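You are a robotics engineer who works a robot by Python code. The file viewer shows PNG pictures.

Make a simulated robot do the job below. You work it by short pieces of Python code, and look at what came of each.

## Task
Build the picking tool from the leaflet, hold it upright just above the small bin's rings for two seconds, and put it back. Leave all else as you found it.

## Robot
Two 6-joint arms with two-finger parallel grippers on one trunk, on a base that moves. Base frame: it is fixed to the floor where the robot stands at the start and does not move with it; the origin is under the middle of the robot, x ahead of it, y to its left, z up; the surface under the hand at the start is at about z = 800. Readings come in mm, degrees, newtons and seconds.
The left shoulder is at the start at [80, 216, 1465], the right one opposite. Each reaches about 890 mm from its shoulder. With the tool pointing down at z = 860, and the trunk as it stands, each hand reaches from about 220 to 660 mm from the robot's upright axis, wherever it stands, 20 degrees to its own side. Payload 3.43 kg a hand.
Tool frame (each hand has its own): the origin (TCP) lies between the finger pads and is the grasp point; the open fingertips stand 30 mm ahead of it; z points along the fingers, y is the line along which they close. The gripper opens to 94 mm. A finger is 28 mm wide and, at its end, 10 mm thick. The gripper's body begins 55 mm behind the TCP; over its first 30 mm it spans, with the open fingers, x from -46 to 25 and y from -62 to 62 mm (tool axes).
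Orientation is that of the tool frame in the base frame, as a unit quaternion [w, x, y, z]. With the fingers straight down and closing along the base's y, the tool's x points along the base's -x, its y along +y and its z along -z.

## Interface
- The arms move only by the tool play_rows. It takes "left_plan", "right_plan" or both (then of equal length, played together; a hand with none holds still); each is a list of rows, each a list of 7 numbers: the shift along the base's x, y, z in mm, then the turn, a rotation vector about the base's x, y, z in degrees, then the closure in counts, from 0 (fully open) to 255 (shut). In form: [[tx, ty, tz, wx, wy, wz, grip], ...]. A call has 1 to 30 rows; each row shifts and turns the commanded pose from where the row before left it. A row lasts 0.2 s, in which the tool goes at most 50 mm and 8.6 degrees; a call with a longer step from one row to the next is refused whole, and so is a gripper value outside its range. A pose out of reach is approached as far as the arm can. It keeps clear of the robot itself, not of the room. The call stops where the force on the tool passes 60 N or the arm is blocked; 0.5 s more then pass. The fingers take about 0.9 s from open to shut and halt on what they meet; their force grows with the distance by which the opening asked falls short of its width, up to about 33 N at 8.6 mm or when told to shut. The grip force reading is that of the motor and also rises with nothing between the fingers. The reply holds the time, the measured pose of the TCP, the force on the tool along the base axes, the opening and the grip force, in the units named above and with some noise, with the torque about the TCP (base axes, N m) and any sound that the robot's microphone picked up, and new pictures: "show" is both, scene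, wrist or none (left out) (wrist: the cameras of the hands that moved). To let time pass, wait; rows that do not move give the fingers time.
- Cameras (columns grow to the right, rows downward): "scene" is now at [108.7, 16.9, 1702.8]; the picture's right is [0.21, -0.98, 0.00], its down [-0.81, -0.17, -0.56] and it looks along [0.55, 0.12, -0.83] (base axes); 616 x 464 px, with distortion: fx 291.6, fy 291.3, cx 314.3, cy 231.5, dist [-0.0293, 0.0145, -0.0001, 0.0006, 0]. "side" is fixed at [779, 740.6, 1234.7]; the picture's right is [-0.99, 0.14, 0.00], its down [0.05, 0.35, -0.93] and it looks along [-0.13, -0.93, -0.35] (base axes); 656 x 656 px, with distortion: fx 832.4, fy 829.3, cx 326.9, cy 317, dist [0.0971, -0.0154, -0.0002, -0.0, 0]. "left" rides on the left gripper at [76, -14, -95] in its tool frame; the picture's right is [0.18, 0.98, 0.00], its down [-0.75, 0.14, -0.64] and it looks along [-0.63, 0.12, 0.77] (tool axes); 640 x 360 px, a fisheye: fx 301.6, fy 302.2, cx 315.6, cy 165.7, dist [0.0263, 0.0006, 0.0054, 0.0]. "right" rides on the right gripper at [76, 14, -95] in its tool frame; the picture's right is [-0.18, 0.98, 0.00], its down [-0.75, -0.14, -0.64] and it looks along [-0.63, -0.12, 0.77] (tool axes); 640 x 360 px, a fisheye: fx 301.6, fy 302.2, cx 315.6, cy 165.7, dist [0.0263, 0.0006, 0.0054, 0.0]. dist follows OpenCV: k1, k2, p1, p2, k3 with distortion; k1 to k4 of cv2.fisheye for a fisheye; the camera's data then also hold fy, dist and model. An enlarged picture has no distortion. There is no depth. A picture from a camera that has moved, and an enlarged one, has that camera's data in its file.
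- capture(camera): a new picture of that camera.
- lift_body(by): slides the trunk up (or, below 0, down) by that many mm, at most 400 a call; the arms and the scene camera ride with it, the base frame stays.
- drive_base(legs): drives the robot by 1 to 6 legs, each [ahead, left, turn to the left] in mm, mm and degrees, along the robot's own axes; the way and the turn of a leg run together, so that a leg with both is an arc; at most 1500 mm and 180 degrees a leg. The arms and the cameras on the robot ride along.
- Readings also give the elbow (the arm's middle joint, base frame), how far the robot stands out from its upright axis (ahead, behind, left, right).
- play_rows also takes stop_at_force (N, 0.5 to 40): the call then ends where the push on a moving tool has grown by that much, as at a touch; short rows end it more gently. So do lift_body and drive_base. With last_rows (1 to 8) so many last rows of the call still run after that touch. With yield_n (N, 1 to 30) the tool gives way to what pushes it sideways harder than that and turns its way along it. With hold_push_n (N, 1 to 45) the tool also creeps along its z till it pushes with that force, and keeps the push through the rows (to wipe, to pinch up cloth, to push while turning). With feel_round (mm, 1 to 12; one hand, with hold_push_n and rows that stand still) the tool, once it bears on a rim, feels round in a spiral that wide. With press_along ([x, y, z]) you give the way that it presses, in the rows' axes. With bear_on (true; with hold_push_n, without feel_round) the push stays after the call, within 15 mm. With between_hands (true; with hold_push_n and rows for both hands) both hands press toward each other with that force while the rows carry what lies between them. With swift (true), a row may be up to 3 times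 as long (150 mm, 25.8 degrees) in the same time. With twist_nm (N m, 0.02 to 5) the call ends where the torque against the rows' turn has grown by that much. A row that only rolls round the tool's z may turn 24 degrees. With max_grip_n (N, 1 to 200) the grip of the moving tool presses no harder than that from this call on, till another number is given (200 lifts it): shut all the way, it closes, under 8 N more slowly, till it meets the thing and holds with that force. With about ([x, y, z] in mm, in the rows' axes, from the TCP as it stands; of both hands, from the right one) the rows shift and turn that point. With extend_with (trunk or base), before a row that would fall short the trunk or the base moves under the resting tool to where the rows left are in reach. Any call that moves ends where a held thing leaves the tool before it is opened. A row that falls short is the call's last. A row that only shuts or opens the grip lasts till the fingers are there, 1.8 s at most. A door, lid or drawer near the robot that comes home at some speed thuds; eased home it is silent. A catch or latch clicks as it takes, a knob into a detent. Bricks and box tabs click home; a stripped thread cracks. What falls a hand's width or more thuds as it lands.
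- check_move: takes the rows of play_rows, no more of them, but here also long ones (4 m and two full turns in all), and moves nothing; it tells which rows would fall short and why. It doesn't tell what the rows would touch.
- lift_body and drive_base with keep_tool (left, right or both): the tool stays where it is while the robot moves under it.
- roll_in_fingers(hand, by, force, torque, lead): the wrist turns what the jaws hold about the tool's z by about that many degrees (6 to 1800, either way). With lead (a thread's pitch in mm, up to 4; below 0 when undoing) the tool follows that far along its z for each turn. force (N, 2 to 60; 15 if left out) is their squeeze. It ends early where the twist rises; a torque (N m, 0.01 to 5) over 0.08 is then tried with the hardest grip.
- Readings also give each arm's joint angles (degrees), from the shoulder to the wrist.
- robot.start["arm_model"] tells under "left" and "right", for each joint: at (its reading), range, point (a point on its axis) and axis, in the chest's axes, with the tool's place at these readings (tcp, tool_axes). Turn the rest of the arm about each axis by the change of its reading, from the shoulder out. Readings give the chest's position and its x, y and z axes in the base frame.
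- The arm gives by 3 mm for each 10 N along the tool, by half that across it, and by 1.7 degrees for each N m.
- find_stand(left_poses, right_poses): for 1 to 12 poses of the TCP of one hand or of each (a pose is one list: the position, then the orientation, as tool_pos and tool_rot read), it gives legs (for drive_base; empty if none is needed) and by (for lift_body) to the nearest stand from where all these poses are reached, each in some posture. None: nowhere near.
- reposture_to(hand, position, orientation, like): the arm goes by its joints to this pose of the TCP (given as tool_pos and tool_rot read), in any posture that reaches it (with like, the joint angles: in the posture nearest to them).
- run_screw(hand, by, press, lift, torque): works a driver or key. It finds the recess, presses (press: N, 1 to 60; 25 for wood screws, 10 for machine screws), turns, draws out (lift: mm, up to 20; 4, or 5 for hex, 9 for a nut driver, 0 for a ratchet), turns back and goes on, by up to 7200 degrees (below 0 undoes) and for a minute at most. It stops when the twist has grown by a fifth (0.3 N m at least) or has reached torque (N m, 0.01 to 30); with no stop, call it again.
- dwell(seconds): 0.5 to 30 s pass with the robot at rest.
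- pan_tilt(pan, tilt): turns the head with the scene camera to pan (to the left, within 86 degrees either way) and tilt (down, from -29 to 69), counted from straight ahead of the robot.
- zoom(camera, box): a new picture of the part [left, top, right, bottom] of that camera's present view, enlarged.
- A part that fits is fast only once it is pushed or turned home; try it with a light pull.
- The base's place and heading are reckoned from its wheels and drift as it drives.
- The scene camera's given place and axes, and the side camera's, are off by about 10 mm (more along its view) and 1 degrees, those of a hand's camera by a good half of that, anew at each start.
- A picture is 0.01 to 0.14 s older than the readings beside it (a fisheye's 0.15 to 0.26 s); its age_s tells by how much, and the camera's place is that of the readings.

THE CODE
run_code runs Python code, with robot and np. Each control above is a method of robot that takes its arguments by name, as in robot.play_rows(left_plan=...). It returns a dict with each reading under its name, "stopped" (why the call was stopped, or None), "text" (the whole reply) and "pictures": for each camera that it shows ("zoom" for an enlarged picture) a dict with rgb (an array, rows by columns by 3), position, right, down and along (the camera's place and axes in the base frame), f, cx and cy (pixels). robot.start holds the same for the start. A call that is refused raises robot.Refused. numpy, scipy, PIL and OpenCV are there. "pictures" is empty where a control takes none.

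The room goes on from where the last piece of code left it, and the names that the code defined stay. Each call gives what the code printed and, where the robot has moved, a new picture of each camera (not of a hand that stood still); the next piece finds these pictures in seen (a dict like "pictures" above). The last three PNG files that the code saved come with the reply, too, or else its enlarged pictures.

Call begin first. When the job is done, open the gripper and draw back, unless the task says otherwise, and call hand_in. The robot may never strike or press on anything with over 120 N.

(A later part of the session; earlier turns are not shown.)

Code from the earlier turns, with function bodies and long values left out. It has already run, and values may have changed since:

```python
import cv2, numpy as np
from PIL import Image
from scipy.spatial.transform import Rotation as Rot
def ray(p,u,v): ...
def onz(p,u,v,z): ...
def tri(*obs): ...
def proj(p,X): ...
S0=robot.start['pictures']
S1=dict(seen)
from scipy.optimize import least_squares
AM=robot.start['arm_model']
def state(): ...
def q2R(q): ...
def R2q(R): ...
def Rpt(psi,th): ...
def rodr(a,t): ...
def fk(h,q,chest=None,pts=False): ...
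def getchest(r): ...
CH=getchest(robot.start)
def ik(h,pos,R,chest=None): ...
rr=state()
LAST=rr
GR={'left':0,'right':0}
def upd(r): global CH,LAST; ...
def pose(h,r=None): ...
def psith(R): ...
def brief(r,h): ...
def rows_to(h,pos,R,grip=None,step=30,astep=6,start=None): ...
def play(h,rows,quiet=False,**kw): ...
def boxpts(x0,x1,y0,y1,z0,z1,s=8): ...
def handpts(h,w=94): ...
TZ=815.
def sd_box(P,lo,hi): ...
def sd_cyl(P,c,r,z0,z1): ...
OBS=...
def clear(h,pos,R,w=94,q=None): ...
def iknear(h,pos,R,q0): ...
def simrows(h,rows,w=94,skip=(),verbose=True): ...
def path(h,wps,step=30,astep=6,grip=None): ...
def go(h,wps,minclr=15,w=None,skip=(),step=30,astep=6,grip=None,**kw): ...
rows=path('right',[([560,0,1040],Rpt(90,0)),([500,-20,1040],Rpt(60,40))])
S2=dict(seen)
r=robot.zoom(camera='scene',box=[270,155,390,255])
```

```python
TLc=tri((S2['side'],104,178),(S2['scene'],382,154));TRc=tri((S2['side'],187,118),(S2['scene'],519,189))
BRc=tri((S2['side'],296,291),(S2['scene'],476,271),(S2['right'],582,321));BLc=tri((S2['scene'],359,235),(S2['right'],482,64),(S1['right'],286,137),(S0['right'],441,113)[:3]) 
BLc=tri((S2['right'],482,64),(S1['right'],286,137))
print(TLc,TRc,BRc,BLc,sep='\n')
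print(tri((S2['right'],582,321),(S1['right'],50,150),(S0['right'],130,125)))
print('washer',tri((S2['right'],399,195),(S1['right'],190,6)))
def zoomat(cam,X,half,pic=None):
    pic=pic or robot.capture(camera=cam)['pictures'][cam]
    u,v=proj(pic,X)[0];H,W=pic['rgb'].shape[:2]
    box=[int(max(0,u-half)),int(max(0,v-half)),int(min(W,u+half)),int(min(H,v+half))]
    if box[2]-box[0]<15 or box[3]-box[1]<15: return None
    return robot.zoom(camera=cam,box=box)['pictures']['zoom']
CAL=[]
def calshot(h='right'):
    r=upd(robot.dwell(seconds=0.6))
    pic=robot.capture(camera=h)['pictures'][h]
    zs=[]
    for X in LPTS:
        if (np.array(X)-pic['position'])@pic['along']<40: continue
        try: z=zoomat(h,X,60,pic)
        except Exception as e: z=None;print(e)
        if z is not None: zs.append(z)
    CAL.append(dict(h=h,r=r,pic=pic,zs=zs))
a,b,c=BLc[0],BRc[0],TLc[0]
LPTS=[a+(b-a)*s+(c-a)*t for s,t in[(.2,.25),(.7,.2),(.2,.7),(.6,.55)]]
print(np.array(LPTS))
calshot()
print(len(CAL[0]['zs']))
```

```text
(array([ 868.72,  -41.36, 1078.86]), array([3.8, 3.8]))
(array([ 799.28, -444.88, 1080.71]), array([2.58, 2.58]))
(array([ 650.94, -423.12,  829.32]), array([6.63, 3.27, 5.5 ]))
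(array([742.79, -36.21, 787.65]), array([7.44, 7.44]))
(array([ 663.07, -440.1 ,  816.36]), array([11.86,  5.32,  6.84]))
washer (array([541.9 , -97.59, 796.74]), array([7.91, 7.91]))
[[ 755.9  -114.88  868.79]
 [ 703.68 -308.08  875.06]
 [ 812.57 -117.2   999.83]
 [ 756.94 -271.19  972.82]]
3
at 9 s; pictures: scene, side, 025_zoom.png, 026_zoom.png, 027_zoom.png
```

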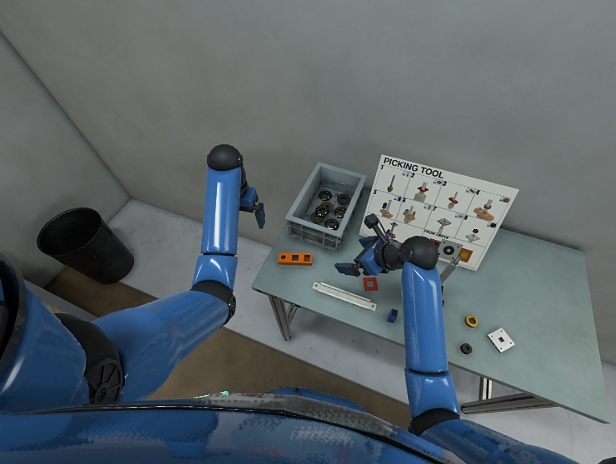

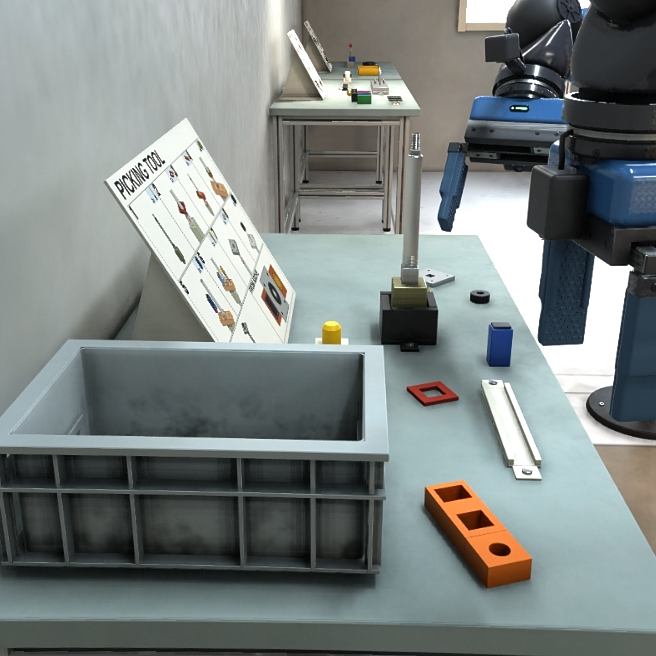

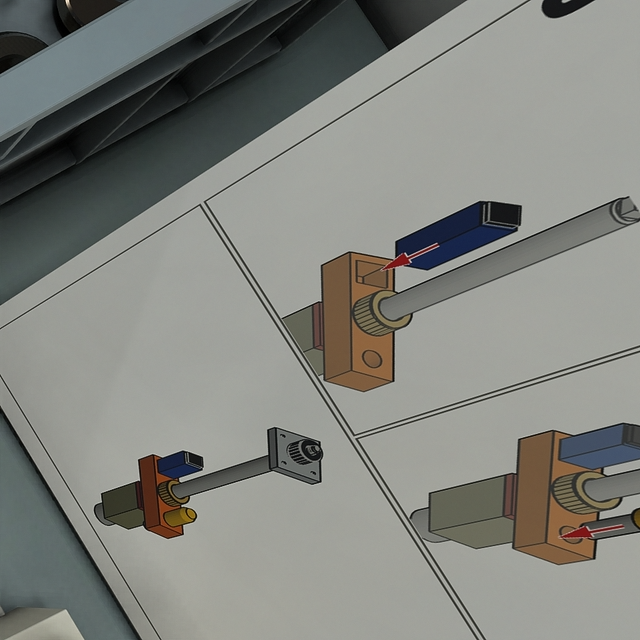

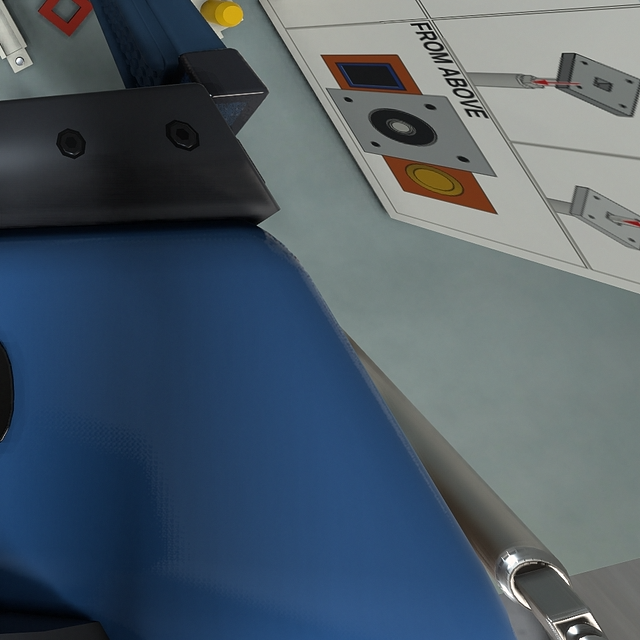

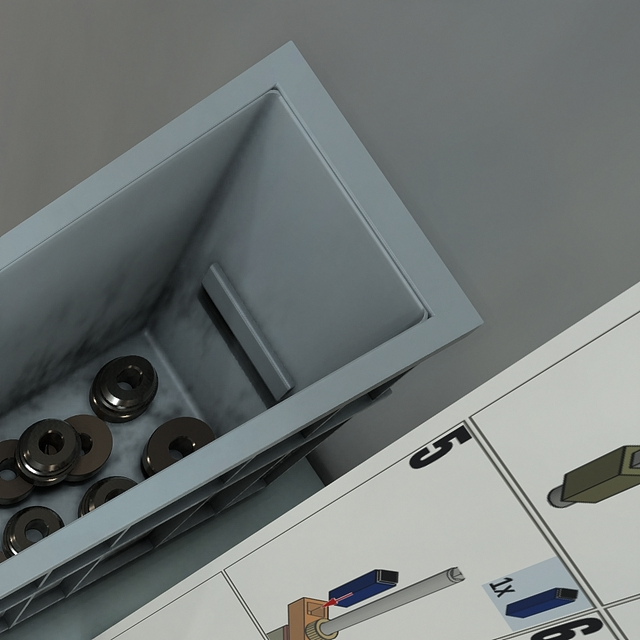

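```python
WASH=np.array([540,-88,812.])
LPTS=LPTS+[WASH]
poses=[([500,-70,1030],Rpt(35,70)),([560,-70,960],Rpt(35,58)),([590,-100,980],Rpt(30,75)),([560,-60,960],Rpt(70,35)),([570,-60,1000],Rpt(120,10)),([560,-80,1000],Rpt(175,0)),([520,-40,960],Rpt(200,-5))]
for p,R in poses:
    r=go('right',[(p,R)],minclr=25)
    if r is None: continue
    if r['stopped']: break
    calshot()
print(len(CAL))
ims=[c['pic']['rgb'] for c in CAL]
while len(ims)%2: ims.append(ims[0]*0)
Image.fromarray(np.vstack([np.hstack(ims[i:i+2]) for i in range(0,len(ims),2)])).save('m.png')
```

```text
sim: margin 34 err 0.0 maxdq 7 endq [ -8 -14   0 110  45 -37 131] [(('fing', 'shaft'), 74), (('body', 'shaft'), 74), (('back', 'shaft'), 83), (('arm', 'shaft'), 95)]
t=10.3 right pos [ 501.2  -70.9 1030.2] psi,th,roll [35.27 69.93 -0.06] F [0.0, 0.2, 0.2] T [0.0, 0.0, 0.04] w 94.0 gf 0.1 q [-7.3, -14.2, 0.0, 110.3, 45.5, -37.8, 130.9] stop: None
  sim: margin 36 err 0.0 maxdq 5 endq [ -8  -2   0  93  36 -42 136] [(('body', 'shaft'), 43), (('arm', 'shaft'), 55), (('back', 'shaft'), 56), (('body', 'stand'), 58)]
t=12.3 right pos [563.2 -72.  960.8] psi,th,roll [34.79 58.13  0.17] F [0.1, 0.2, 0.4] T [0.01, -0.03, -0.01] w 94.0 gf 0.0 q [-7.5, -2.2, 0.0, 93.1, 35.7, -41.7, 136.4] stop: None
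  sim: margin 43 err 0.0 maxdq 14 endq [ -3  -2   0  86  69 -28 106] [(('body', 'shaft'), 19), (('back', 'shaft'), 25), (('cam', 'shaft'), 37), (('arm', 'shaft'), 42)]
NOT MOVED
  sim: margin 33 err 0.0 maxdq 7 endq [ -6  14   0  84  31 -82 116] [(('arm', 'shaft'), -4), (('back', 'shaft'), -2), (('body', 'shaft'), 39), (('body', 'stand'), 62)]
NOT MOVED
  sim: margin 9 err 0.0 maxdq 6 endq [ -14   29    0   75   10 -106   76] [(('back', 'shaft'), 2), (('arm', 'shaft'), 3), (('body', 'shaft'), 38), (('body', 'stand'), 64)]
NOT MOVED
  sim: margin 8 err 0.0 maxdq 7 endq [ -16   24    0   82    0 -107   21] [(('arm', 'shaft'), -15), (('back', 'shaft'), -10), (('body', 'shaft'), 35), (('body', 'stand'), 62)]
NOT MOVED
  sim: margin 17 err 0.0 maxdq 8 endq [-22  16   0  87   0 -98   2] [(('arm', 'shaft'), -14), (('back', 'shaft'), -8), (('body', 'shaft'), 38), (('body', 'stand'), 61)]
NOT MOVED
3
at 13 s; pictures: scene, right, side, m.png
```

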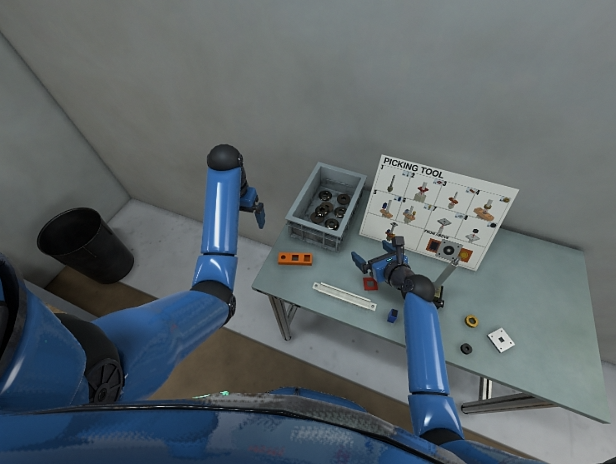

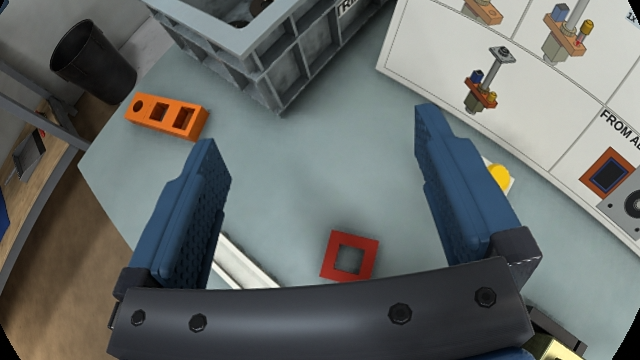

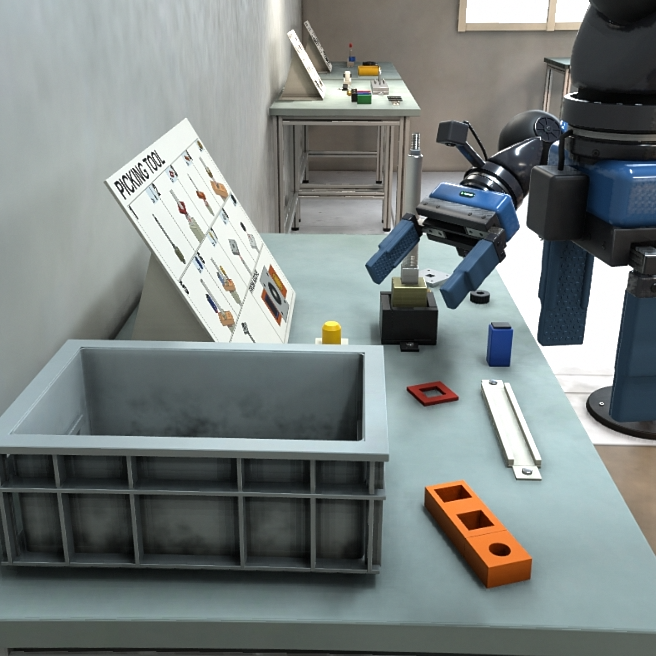

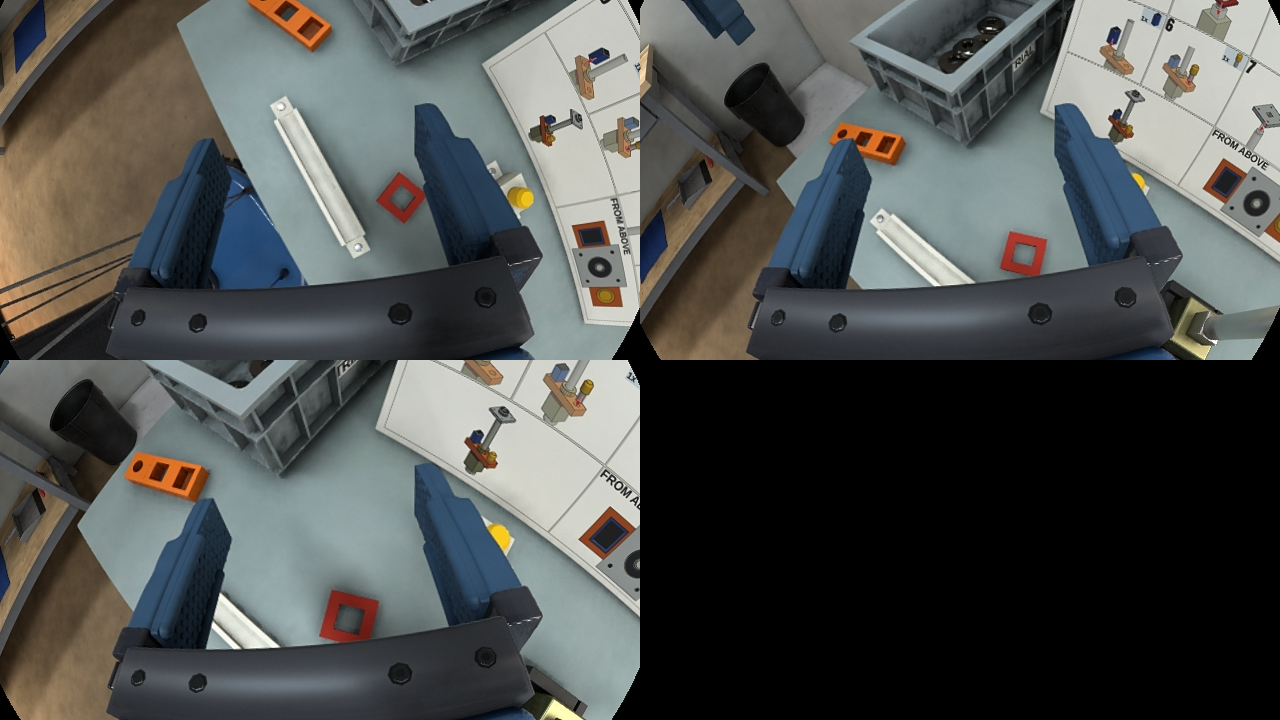

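```python
poses=[[([510,-40,1000],Rpt(45,55))],[([520,10,1000],Rpt(70,30))],[([540,20,1020],Rpt(120,5))],[([520,-20,1010],Rpt(175,0))],[([480,20,960],Rpt(150,0))]]
for wp in poses:
    r=go('right',wp,minclr=25)
    if r is None: continue
    if r['stopped']: break
    calshot()
print(len(CAL))
ims=[c['pic']['rgb'] for c in CAL[3:]]
while len(ims)%2: ims.append(ims[0]*0)
Image.fromarray(np.vstack([np.hstack(ims[i:i+2]) for i in range(0,len(ims),2)])).save('m.png')
```

```text
sim: margin 35 err 0.0 maxdq 5 endq [-10  -6   0 106  34 -56 137] [(('body', 'shaft'), 52), (('arm', 'shaft'), 62), (('back', 'shaft'), 66), (('body', 'stand'), 75)]
t=14.0 right pos [507.5 -37.6 999.9] psi,th,roll [44.76 54.84 -0.24] F [-0.4, -0.2, -0.1] T [-0.01, 0.02, 0.01] w 94.0 gf 0.1 q [-11.1, -6.6, 0.0, 106.5, 33.6, -55.3, 138.5] stop: None
  sim: margin 27 err 0.0 maxdq 6 endq [-18  12   0  96  23 -88 131] [(('fing', 'bin'), 66), (('back', 'shaft'), 78), (('arm', 'shaft'), 78), (('body', 'shaft'), 83)]
t=16.3 right pos [ 519.7   10.3 1000.8] psi,th,roll [70.09 29.81  0.09] F [-0.6, -0.1, -0.1] T [-0.01, 0.02, 0.01] w 94.0 gf 0.1 q [-17.8, 12.0, 0.0, 95.6, 23.2, -88.4, 131.0] stop: None
  sim: margin 7 err 0.0 maxdq 5 endq [ -25   28    0   79    5 -108   87] [(('fing', 'bin'), 59), (('arm', 'shaft'), 107), (('back', 'shaft'), 111), (('body', 'bin'), 135)]
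t=19.4 right pos [ 539.1   19.5 1019. ] psi,th,roll [120.18   5.2    0.31] F [-0.1, -0.8, 0.3] T [-0.02, 0.06, 0.01] w 94.0 gf 0.1 q [-25.1, 27.9, 0.0, 79.9, 5.4, -107.9, 86.7] stop: None
  sim: margin 5 err 0.0 maxdq 6 endq [ -24   22    0   88    0 -110   29] [(('fing', 'bin'), 61), (('body', 'bin'), 131), (('fing', 'shaft'), 134), (('body', 'shaft'), 134)]
t=22.4 right pos [ 519.6  -20.1 1009.6] psi,th,roll [175.3   -0.47  -0.32] F [-0.1, 0.5, -0.9] T [-0.03, 0.01, 0.01] w 94.0 gf 0.0 q [-24.2, 21.9, 0.0, 88.0, -0.5, -109.7, 28.7] stop: None
  sim: margin 7 err 0.0 maxdq 6 endq [ -30   18    0   85    0 -103   60] [(('fing', 'bin'), 99), (('body', 'bin'), 109), (('fing', 'table'), 115), (('back', 'bin'), 135)]
t=24.4 right pos [478.7  22.  961.1] psi,th,roll [150.09   0.     0.  ] F [0.5, -0.3, 0.5] T [-0.02, -0.04, -0.02] w 94.0 gf 0.2 q [-30.8, 17.9, 0.0, 85.0, 0.0, -103.0, 60.7] stop: None
8
at 25 s; pictures: scene, right, side, m.png
```

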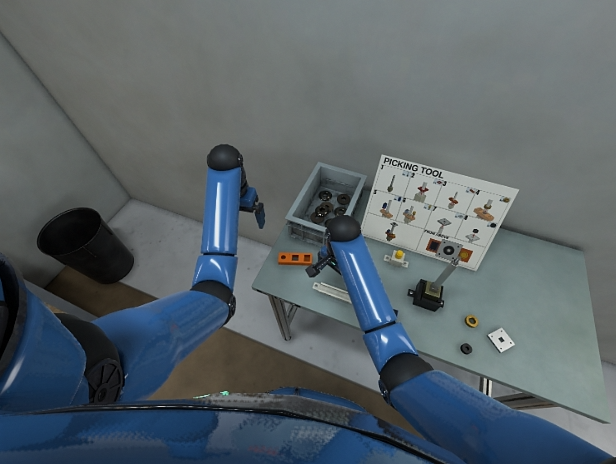

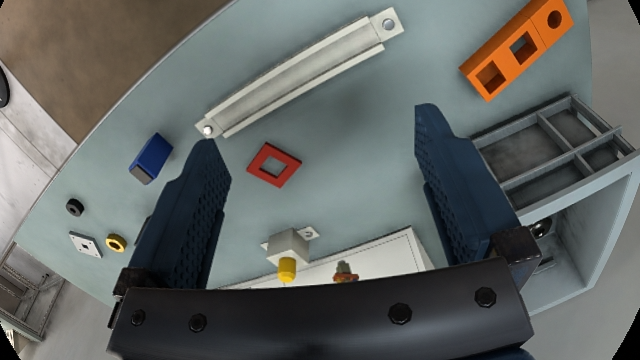

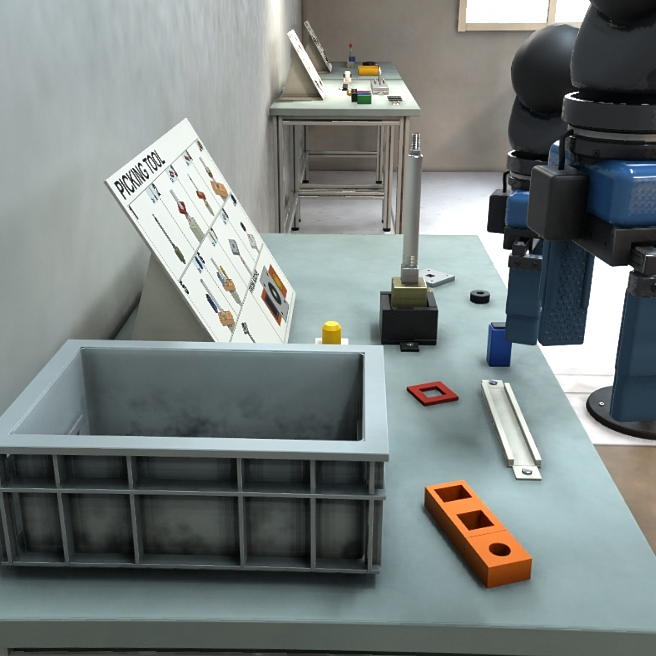

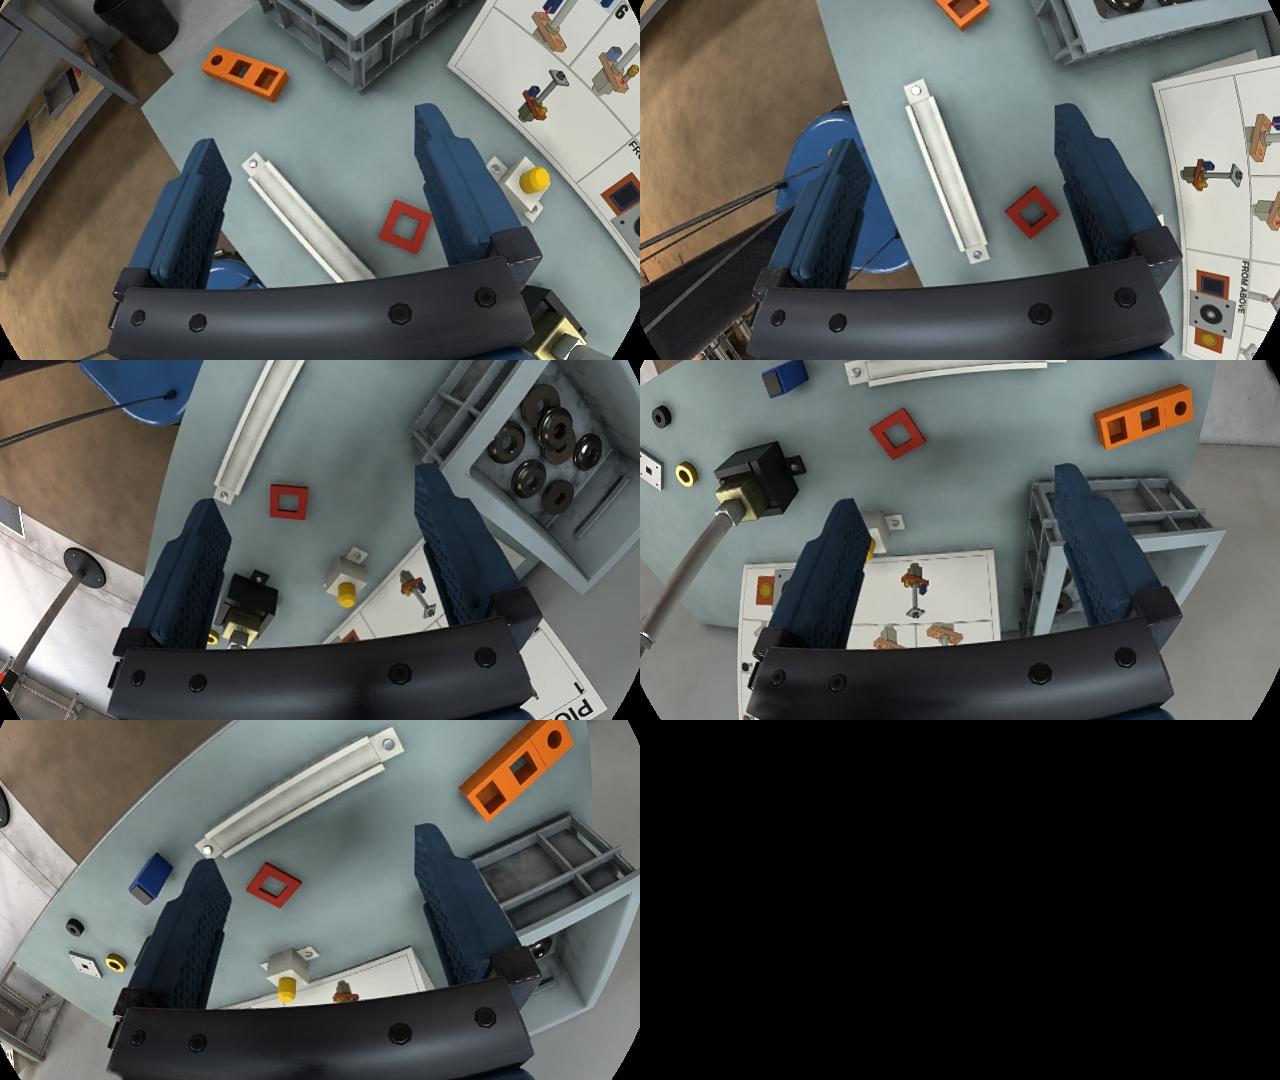

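```python
S3=dict(seen)
REF=[robot.zoom(camera='scene',box=b)['pictures']['zoom'] for b in ([352,148,452,223],[352,190,452,265],[425,160,525,235],[410,205,510,280])]
SZ=[robot.zoom(camera='scene',box=b)['pictures']['zoom'] for b in ([395,240,495,315],[440,295,530,362])]
o=np.array([735.,-35,815]);e1=np.array([660.,-432,815])-o;e1/=np.linalg.norm(e1)
e2=np.array([868.,-45,1080])-o;e2-=e1*(e2@e1);e2/=np.linalg.norm(e2)
RES=0.4
uu,vv=np.meshgrid(np.arange(-20,440,RES),np.arange(320,-20,-RES))
PL=o+uu[...,None]*e1+vv[...,None]*e2
def rect(p):
    X=PL.reshape(-1,3)-p['position'];c=np.stack([X@p['right'],X@p['down'],X@p['along']],1)
    if p.get('model')=='fisheye':
        rr_=np.hypot(c[:,0],c[:,1]);th=np.arctan2(rr_,c[:,2]);d=p['dist'];td=th*(1+d[0]*th**2+d[1]*th**4+d[2]*th**6)
        x=p['f']*td*c[:,0]/rr_+p['cx'];y=p['fy']*td*c[:,1]/rr_+p['cy']
    else:
        z=np.maximum(c[:,2],1e-3);x=p['f']*c[:,0]/z+p['cx'];y=p['f']*c[:,1]/z+p['cy']
    x=np.clip(x,-5,5000).reshape(uu.shape).astype(np.float32);y=np.clip(y,-5,5000).reshape(uu.shape).astype(np.float32)
    im=cv2.remap(p['rgb'],x,y,cv2.INTER_LINEAR);H,W=p['rgb'].shape[:2]
    return im,(x>2)&(y>2)&(x<W-3)&(y<H-3)
ref=np.zeros(uu.shape+(3,),np.uint8)
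for p in REF:
    im,m=rect(p);ref[m]=im[m]
Image.fromarray(ref).save('ref.png')
```

```text
at 25 s; pictures: ref.png
```

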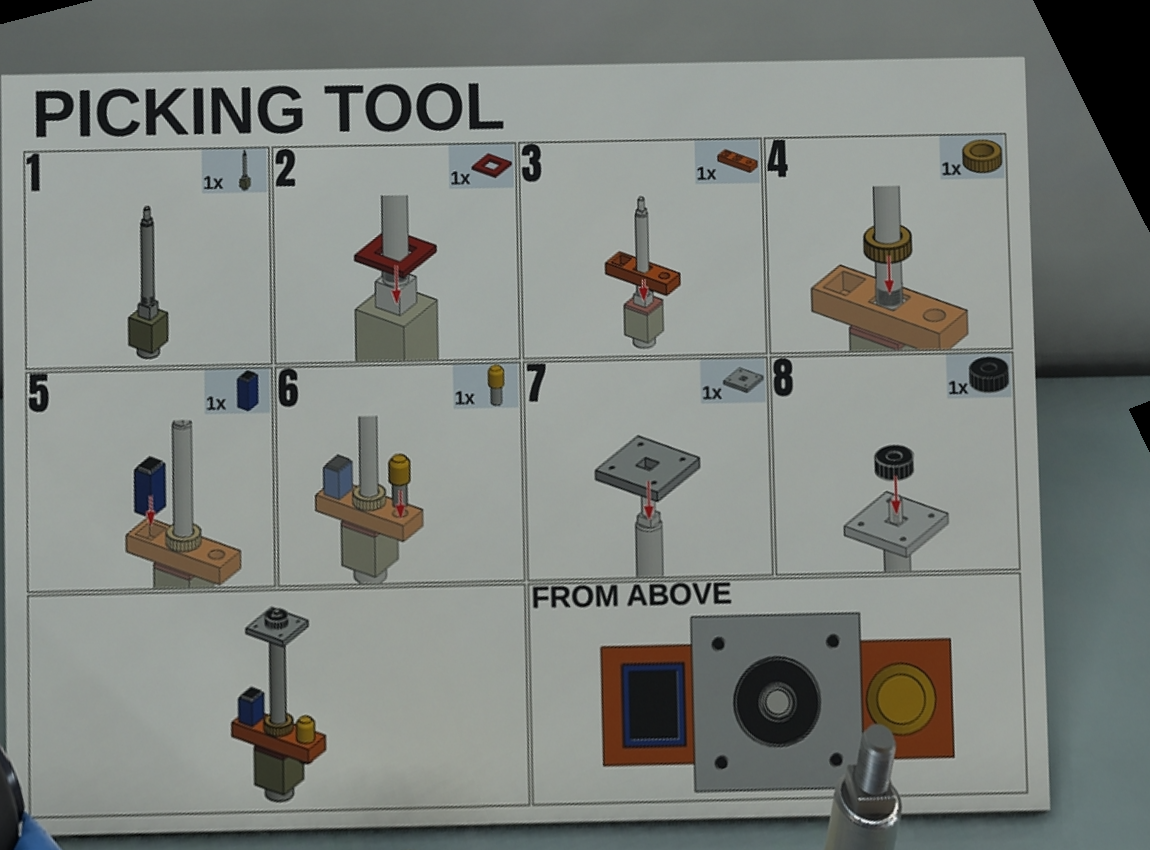

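```python
sift=cv2.SIFT_create(contrastThreshold=0.02)
g0=cv2.cvtColor(ref,cv2.COLOR_RGB2GRAY)
k0,d0=sift.detectAndCompute(g0,None)
cm=np.zeros_like(g0);cm[80:810,20:1030]=255;cm[715:,825:915]=0
CORN=cv2.goodFeaturesToTrack(g0,250,0.03,18,mask=cm,blockSize=7)[:,0]
def pix2pl(xy): return o+(-20+xy[:,:1]*RES)*e1+(320-xy[:,1:]*RES)*e2
def camR(p): return np.stack([p['right'],p['down'],p['along']],1).astype(float)
def match(p):
    im,m=rect(p);g=cv2.cvtColor(im,cv2.COLOR_RGB2GRAY)
    k,d=sift.detectAndCompute(g,m.astype(np.uint8))
    if d is None or len(k)<8: return None
    ms=[a for a,b in cv2.BFMatcher().knnMatch(d0,d,2) if a.distance<.8*b.distance]
    ms=[a for a in ms if np.linalg.norm(np.array(k0[a.queryIdx].pt)-k[a.trainIdx].pt)<100]
    if len(ms)<10: return None
    A=np.float32([k0[a.queryIdx].pt for a in ms]);B=np.float32([k[a.trainIdx].pt for a in ms])
    H,inl=cv2.estimateAffine2D(A,B,ransacReprojThreshold=4)
    if H is None or inl.sum()<8: return None
    gw=cv2.warpAffine(g,H,g.shape[::-1],flags=cv2.WARP_INVERSE_MAP|cv2.INTER_LINEAR)
    mw=cv2.warpAffine(m.astype(np.uint8),H,g.shape[::-1],flags=cv2.WARP_INVERSE_MAP|cv2.INTER_NEAREST)
    a=cv2.GaussianBlur(g0,(0,0),1.3);gw=cv2.GaussianBlur(gw,(0,0),1.0);out=[]
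    for x,y in CORN.astype(int):
        s=14;t=7
        if x<s+t or y<s+t: continue
        if not mw[y-s-t:y+s+t+1,x-s-t:x+s+t+1].all(): continue
        c=cv2.matchTemplate(gw[y-s-t:y+s+t+1,x-s-t:x+s+t+1],a[y-s:y+s+1,x-s:x+s+1],cv2.TM_CCOEFF_NORMED)
        j,i=np.unravel_index(c.argmax(),c.shape)
        if c[j,i]<.88 or min(i,j)==0 or max(i,j)==2*t: continue
        dx=(c[j,i-1]-c[j,i+1])/(2*(c[j,i-1]-2*c[j,i]+c[j,i+1]));dy=(c[j-1,i]-c[j+1,i])/(2*(c[j-1,i]-2*c[j,i]+c[j+1,i]))
        q=H@np.array([x+i-t+dx,y+j-t+dy,1]);out.append([x,y,*q])
    if len(out)<4: return None
    out=np.array(out);X=pix2pl(out[:,2:])-p['position'];c=X@camR(p);c/=np.linalg.norm(c,axis=1)[:,None]
    return out[:,:2],c
def obsof(cal):
    L=[]
    for i,c in enumerate(cal):
        for z in c['zs']:
            m=match(z)
            if m is not None: L.append((i,z,m[0],m[1]))
    return L
OB=obsof(CAL)
print([(i,len(a)) for i,z,a,b in OB])
for i,c in enumerate(CAL):
    print(i,[np.round(np.degrees(Rot.from_matrix(camR(z)@camR(c['pic']).T).magnitude()),2) for z in c['zs']],[np.round(np.linalg.norm(z['position']-c['pic']['position']),2) for z in c['zs']],c['pic']['position']-pose('right',c['r'])[0]-pose('right',c['r'])[1]@[76,14,-95])
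```

```text
[(0, 41), (0, 44), (0, 16), (1, 41), (1, 30), (1, 37), (1, 131), (2, 26), (2, 10), (3, 37), (3, 7), (4, 35), (4, 52), (4, 51), (5, 18), (5, 4), (6, 34), (6, 7), (7, 5)]
0 [np.float64(0.0), np.float64(0.0), np.float64(0.0)] [np.float64(0.0), np.float64(0.0), np.float64(0.0)] [ 1.14 -0.44  0.36]
1 [np.float64(0.0), np.float64(0.0), np.float64(0.0), np.float64(0.0), np.float64(0.0)] [np.float64(0.0), np.float64(0.0), np.float64(0.0), np.float64(0.0), np.float64(0.0)] [ 0.72  1.08 -0.17]
2 [np.float64(0.0), np.float64(0.0), np.float64(0.0)] [np.float64(0.0), np.float64(0.0), np.float64(0.0)] [-0.5  -0.95 -0.95]
3 [np.float64(0.0), np.float64(0.0), np.float64(0.0)] [np.float64(0.0), np.float64(0.0), np.float64(0.0)] [ 0.27  0.35 -0.28]
4 [np.float64(0.0), np.float64(0.0), np.float64(0.0), np.float64(0.0)] [np.float64(0.0), np.float64(0.0), np.float64(0.0), np.float64(0.0)] [ 0.92 -1.22 -0.33]
5 [np.float64(0.0), np.float64(0.0), np.float64(0.0), np.float64(0.0), np.float64(0.0)] [np.float64(0.0), np.float64(0.0), np.float64(0.0), np.float64(0.0), np.float64(0.0)] [ 0.    0.41 -0.57]
6 [np.float64(0.0), np.float64(0.0), np.float64(0.0), np.float64(0.0), np.float64(0.0)] [np.float64(0.0), np.float64(0.0), np.float64(0.0), np.float64(0.0), np.float64(0.0)] [ 0.28  0.43 -0.13]
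7 [np.float64(0.0), np.float64(0.0), np.float64(0.0), np.float64(0.0), np.float64(0.0)] [np.float64(0.0), np.float64(0.0), np.float64(0.0), np.float64(0.0), np.float64(0.0)] [-0.1  -0.12 -0.7 ]
at 25 s; pictures: none, as the robot has not moved
```

```python
def colmask(rgb,kind):
    f=cv2.GaussianBlur(rgb,(0,0),1.0).astype(float);R,G,B=f[...,0],f[...,1],f[...,2]
    if kind=='red': return (R>1.35*G+3)&(G<0.75*R)&(R>25)
    if kind=='orange': return (R>1.3*G)&(R>1.6*B)&(R>25)
    if kind=='blue': return (B>1.5*R+4)&(B>1.35*G)
    if kind=='yellow': return (R>1.5*B+8)&(G>1.3*B+5)
def contour(rgb,kind,near=None,step=4):
    m=colmask(rgb,kind).astype(np.uint8)
    cs,hi=cv2.findContours(m,cv2.RETR_EXTERNAL,cv2.CHAIN_APPROX_NONE)
    cs=[c for c in cs if cv2.contourArea(c)>200]
    if not cs: return None
    c=max(cs,key=cv2.contourArea) if near is None else min(cs,key=lambda c:np.linalg.norm(c[:,0].mean(0)-near))
    c=c[::step,0].astype(float);H,W=m.shape
    return c[(c[:,0]>2)&(c[:,1]>2)&(c[:,0]<W-3)&(c[:,1]<H-3)]
def corr(p,he):
    R=camR(p);U,_,V=np.linalg.svd(R);R=U@V
    q=dict(p);R2=R@Rot.from_rotvec(np.radians(he[3:6])).as_matrix()
    q['position']=np.array(p['position'])+R@he[:3];q['right'],q['down'],q['along']=R2.T
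    return q
def pin(p,X):
    c=(np.atleast_2d(X)-p['position'])@camR(p)
    return np.stack([p['f']*c[:,0]/c[:,2]+p['cx'],p['f']*c[:,1]/c[:,2]+p['cy']],1)
def hulldist(P2,pts):
    h=P2[cv2.convexHull(P2.astype(np.float32),returnPoints=False)[:,0]]
    e=np.roll(h,-1,0)-h;n=np.stack([e[:,1],-e[:,0]],1);n/=np.linalg.norm(n,axis=1)[:,None]+1e-12
    if ((h.mean(0)-h)*n).sum(1).mean()>0: n=-n
    return ((pts[:,None]-h[None])*n[None]).sum(2).max(1)
def boxv(c,yaw,L,W,z0,z1):
    a=np.radians(yaw);u=np.array([np.cos(a),np.sin(a)]);v=np.array([-u[1],u[0]])
    return np.array([[*(np.array(c)+u*L/2*s+v*W/2*t),z] for z in(z0,z1) for s,t in((1,1),(1,-1),(-1,-1),(-1,1))])
WC=[]
for i,c in enumerate(CAL):
    z=c['zs'][-1]
    if i==0: continue
    ct=contour(z['rgb'],'red',pin(z,WASH)[0]);WC.append((i,z,ct));print(i,len(ct),ct.mean(0),pin(z,WASH)[0])
n=len(CAL)
def resid(x,parts=False):
    he=x[:6];pl=x[6:17];w=x[17:23];dv=x[23:].reshape(n,6)
    r1=[];r2=[]
    for i,z,a,b in OB:
        q=corr(z,he+dv[i]);s=(a-[550,450])/500
        X=pix2pl(a)+pl[:3]+s[:,:1]*pl[3:6]+s[:,1:]*pl[6:9]
        X0=pix2pl(np.array([[550,450.]]))[0]+pl[:3]
        X=X0+(X-X0)/(1+s@pl[9:11]/100)[:,None]
        c=(X-q['position'])@camR(q);d=np.linalg.norm(c,axis=1)[:,None]
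        r1.append(((c/d-b)*d).ravel())
    for i,z,ct in WC:
        q=corr(z,he+dv[i]);V=boxv(w[:2],w[2],w[3],w[3],w[4],w[4]+w[5])
        r2.append((hulldist(pin(q,V),ct)+.5)/z['f']*np.linalg.norm(V[0]-q['position']))
    if parts: return r1,r2
    return np.r_[np.concatenate(r1)/.25,np.concatenate(r2)/.3,(dv/[.4,.4,.4,.06,.06,.06]).ravel()*1.5,he/[5,5,5,.6,.6,.6]]
x0=np.zeros(23+6*n);x0[17:23]=[540,-88,30,42,812,4]
s=least_squares(resid,x0,loss='soft_l1',x_scale='jac',max_nfev=60)
x=s.x;print('he',x[:6]);print('washer',x[17:23]);print(x[23:].reshape(n,6))
r1,r2=resid(x,True);print([round(float(np.std(a)),2) for a in r1],[round(float(np.median(np.abs(a))),2) for a in r2])
print('sd',np.sqrt(np.diag(np.linalg.inv(s.jac.T@s.jac)))[[0,1,2,3,4,5,17,18,19,20,21,22]])
```

```text
1 189 [306.53 366.12] [294.95 295.18]
2 233 [333.4  362.57] [310.43 298.65]
3 194 [304.83 364.11] [290.89 297.65]
4 151 [307.14 358.9 ] [295.9  306.96]
5 178 [336.58 370.53] [330.49 334.84]
6 163 [349.28 387.31] [348.94 354.84]
7 163 [332.96 349.22] [335.22 321.95]
he [ 0.3  -9.01  3.89  0.5  -0.14  0.03]
washer [540.88 -89.88  13.62  43.79 801.26   3.87]
[[ 0.21 -0.37  1.14  0.03 -0.04 -0.01]
 [ 1.12  0.05 -0.02  0.02  0.02  0.  ]
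 [-0.95  0.2  -1.05 -0.03 -0.05  0.01]
 [-0.02 -0.04 -0.12  0.    0.07  0.01]
 [-0.05 -0.71  0.44  0.01 -0.01 -0.03]
 [-0.43  0.04  0.08 -0.01  0.01  0.09]
 [-0.03 -0.02 -0.13  0.01 -0.   -0.06]
 [ 0.18  0.77 -0.05 -0.04  0.02  0.01]]
[0.04, 0.05, 0.06, 0.1, 0.03, 0.07, 0.08, 0.03, 0.03, 0.04, 0.03, 0.04, 0.04, 0.03, 0.04, 0.12, 0.05, 0.05, 0.02] [0.14, 0.1, 0.06, 0.06, 0.07, 0.06, 0.05]
sd [0.38 0.39 1.23 0.06 0.04 0.1  0.51 0.47 0.11 0.25 1.18 0.11]
at 25 s; pictures: none, as the robot has not moved
```

```python
HE={'right':x[:6].copy(),'left':np.zeros(6)}
XBA=x.copy()
def cap(h): return corr(robot.capture(camera=h)['pictures'][h],HE[h])
def zm(h,box): 
    z=robot.zoom(camera=h,box=[int(b) for b in box])['pictures']['zoom']
    return corr(z,HE[h]) if h in HE else z
def zat(h,X,half,pic=None):
    z=zoomat(h,X,half,pic or (cap(h) if h in HE else None))
    return corr(z,HE[h]) if h in HE else z
def draw(p,polys,name=None,pts=None,col=(0,255,0)):
    im=p['rgb'].copy() if isinstance(p,dict) else p
    for P in polys:
        q=proj(p,P)
        cv2.polylines(im,[np.round(q*16).astype(np.int32)],False,col,1,cv2.LINE_AA,4)
    if pts is not None:
        for q in proj(p,pts): cv2.drawMarker(im,tuple(int(round(a)) for a in q),(255,0,255),cv2.MARKER_CROSS,10,1)
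    if name: Image.fromarray(im).save(name)
    return im
def boxlines(V): return [V[[0,1,2,3,0]],V[[4,5,6,7,4]]]+[V[[i,i+4]] for i in range(4)]
def camtool(h,p):
    # picture's camera expressed in the tool frame (nominal mount + calibration)
    s=1 if h=='right' else -1
    b=dict(p);b['position']=np.array([76.,14*s,-95]);R=CAMR[h];b['right'],b['down'],b['along']=R.T
    return corr(b,HE[h])
Rs=[pose('right',c['r'])[1].T@camR(c['pic']) for c in CAL]
CAMR={'right':Rot.from_matrix(Rs).mean().as_matrix()}
print(CAMR['right'].T)
print(np.mean([pose('right',c['r'])[1].T@(c['pic']['position']-pose('right',c['r'])[0]) for c in CAL],0))
ims=[]
for box in ([150,120,270,240],[380,85,500,205]):
    z=camtool('right',zm('right',box));L=[]
    for s_ in(1,-1):
        L+=[np.array([[14,47*s_,-30],[14,47*s_,30],[-14,47*s_,30],[-14,47*s_,-30]]),np.array([[14,47*s_,30],[14,57*s_,30],[14,57*s_,0]])]
    ims.append(draw(z,L))
Image.fromarray(np.hstack(ims)).save('f.png')
print(z['position'])
```

```text
[[-0.18  0.98 -0.  ]
 [-0.75 -0.14 -0.64]
 [-0.63 -0.12  0.77]]
[ 75.82  14.37 -94.68]
[ 80.28  15.11 -86.22]
at 25 s; pictures: f.png
```

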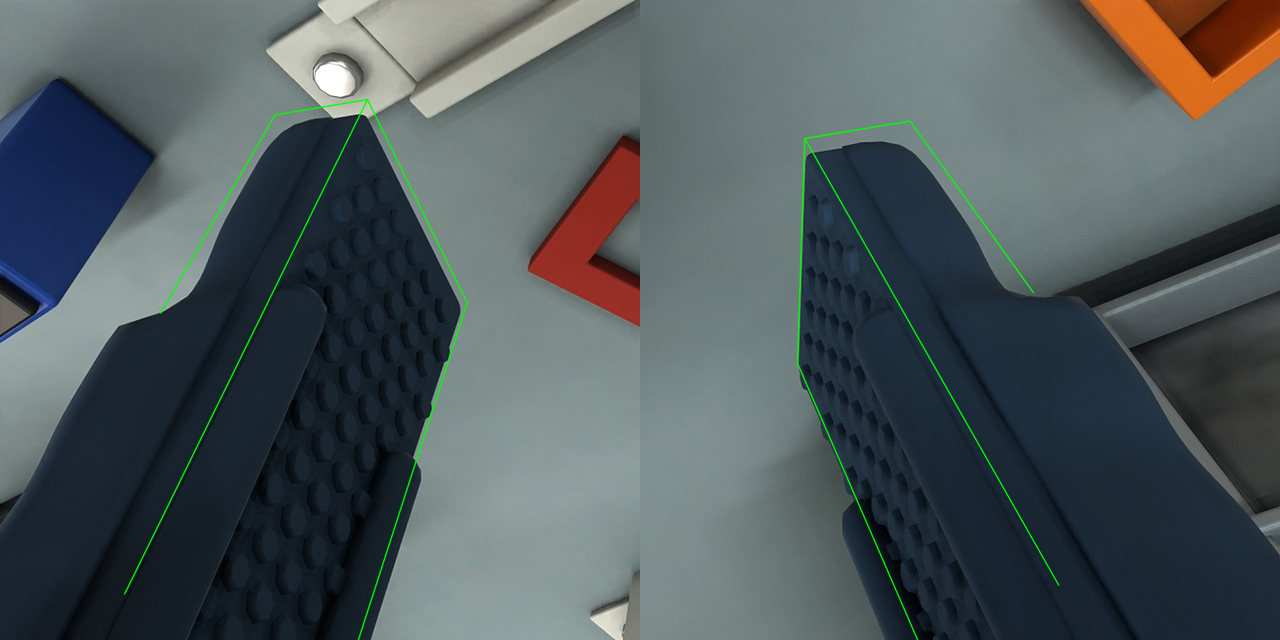

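```python
TZ=801.
r=go('right',[([490,-40,990],Rpt(100,0))],minclr=25)
upd(robot.dwell(seconds=0.6))
P=cap('right')
VA={'base':zat('right',[530,-240,880],55,P),'top':zat('right',[530,-240,1060],40,P),'blue':zat('right',[440,-180,830],40,P)}
```

```text
sim: margin 6 err 0.0 maxdq 5 endq [ -23   16    0   93    0 -109  103] [(('fing', 'bin'), 94), (('body', 'bin'), 110), (('back', 'shaft'), 132), (('fing', 'table'), 133)]
t=27.1 right pos [491.9 -41.7 990.5] psi,th,roll [99.66  0.06  0.25] F [0.4, 0.6, 0.4] T [-0.01, -0.01, 0.04] w 94.0 gf 0.0 q [-23.0, 15.9, 0.0, 93.4, 0.0, -109.1, 103.3] stop: None
Traceback (most recent call last):
  File "code17", line 6, in <module>
    VA={'base':zat('right',[530,-240,880],55,P),'top':zat('right',[530,-240,1060],40,P),'blue':zat('right',[440,-180,830],40,P)}
                                                      ~~~^^^^^^^^^^^^^^^^^^^^^^^^^^^^^^
  File "code16", line 10, in zat
    return corr(z,HE[h]) if h in HE else z
           ~~~~^^^^^^^^^
  File "code15", line 17, in corr
    R=camR(p);U,_,V=np.linalg.svd(R);R=U@V
  File "code14", line 8, in camR
    def camR(p): return np.stack([p['right'],p['down'],p['along']],1).astype(float)
                                  ~^^^^^^^^^
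TypeError: 'NoneType' object is not subscriptable
at 28 s; pictures: scene, right, side, 093_zoom.png
```

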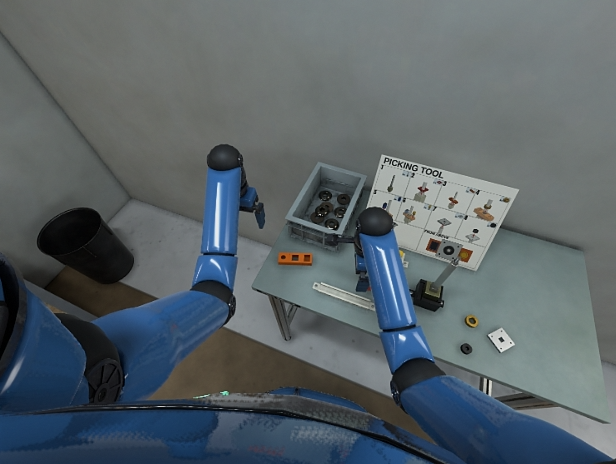

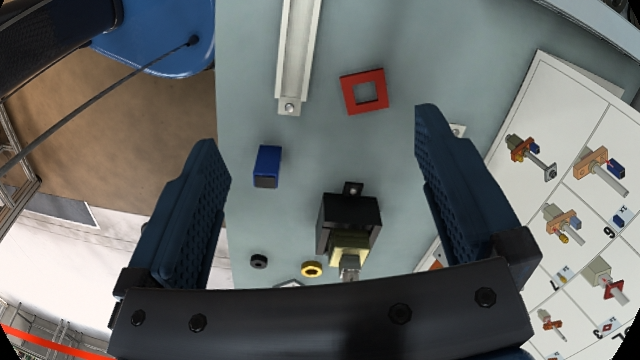

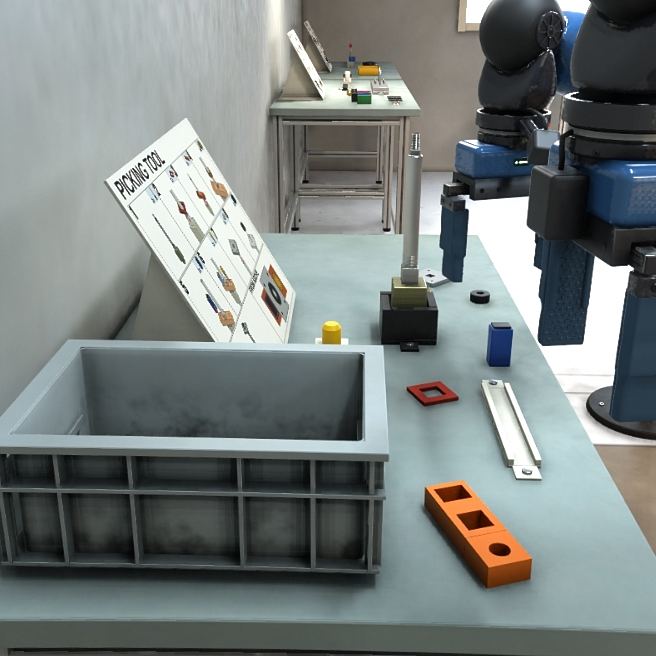

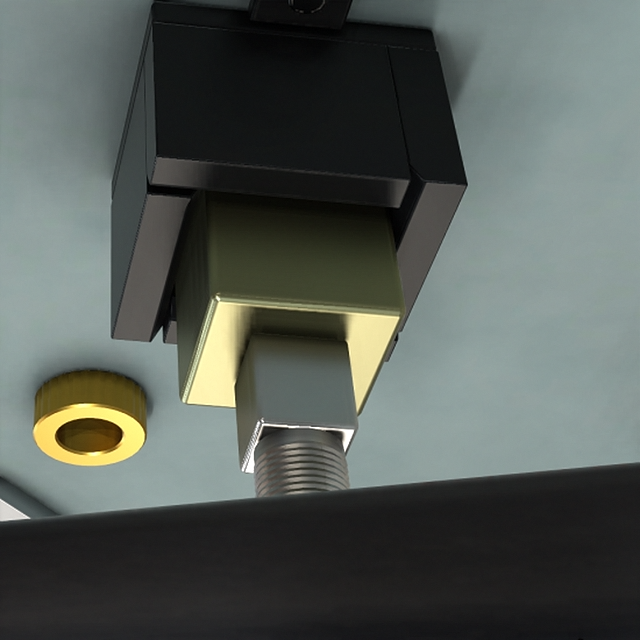

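```python
P=cap('right')
VA={'base':zat('right',[530,-240,880],55,P),'blue':zm('right',[235,130,305,200]),'full':P}
Image.fromarray(np.hstack([VA['base']['rgb'],VA['blue']['rgb']])).save('a.png')
r=go('right',[([420,-60,1000],Rpt(70,30)),([390,-200,1020],Rpt(45,55)),([430,-330,1010],Rpt(45,65))],minclr=25)
upd(robot.dwell(seconds=0.6))
P=cap('right')
VB={'base':zat('right',[525,-245,880],55,P),'full':P}
Image.fromarray(VB['base']['rgb']).save('b.png')
```

```text
sim: margin 7 err 0.0 maxdq 7 endq [ 48  -4   0 100  65 -96  94] [(('fing', 'shaft'), 55), (('body', 'shaft'), 84), (('back', 'shaft'), 88), (('fing', 'stand'), 92)]
t=30.7 right pos [ 393.3 -187.8 1019.9] psi,th,roll [47.06 53.04  0.46] F [-0.5, 0.1, -0.2] T [0.05, -0.01, 0.0] w 94.0 gf 0.1 q [24.6, -21.3, 0.0, 123.3, 49.7, -82.8, 110.3] stop: None
   > right hand out of reach, approached as far as the arm can: row 14 (row 14: the arm would meet the robot's body; short by 12.0 mm and 3.0 degrees)
at 31 s; pictures: scene, right, side, a.png, b.png
```

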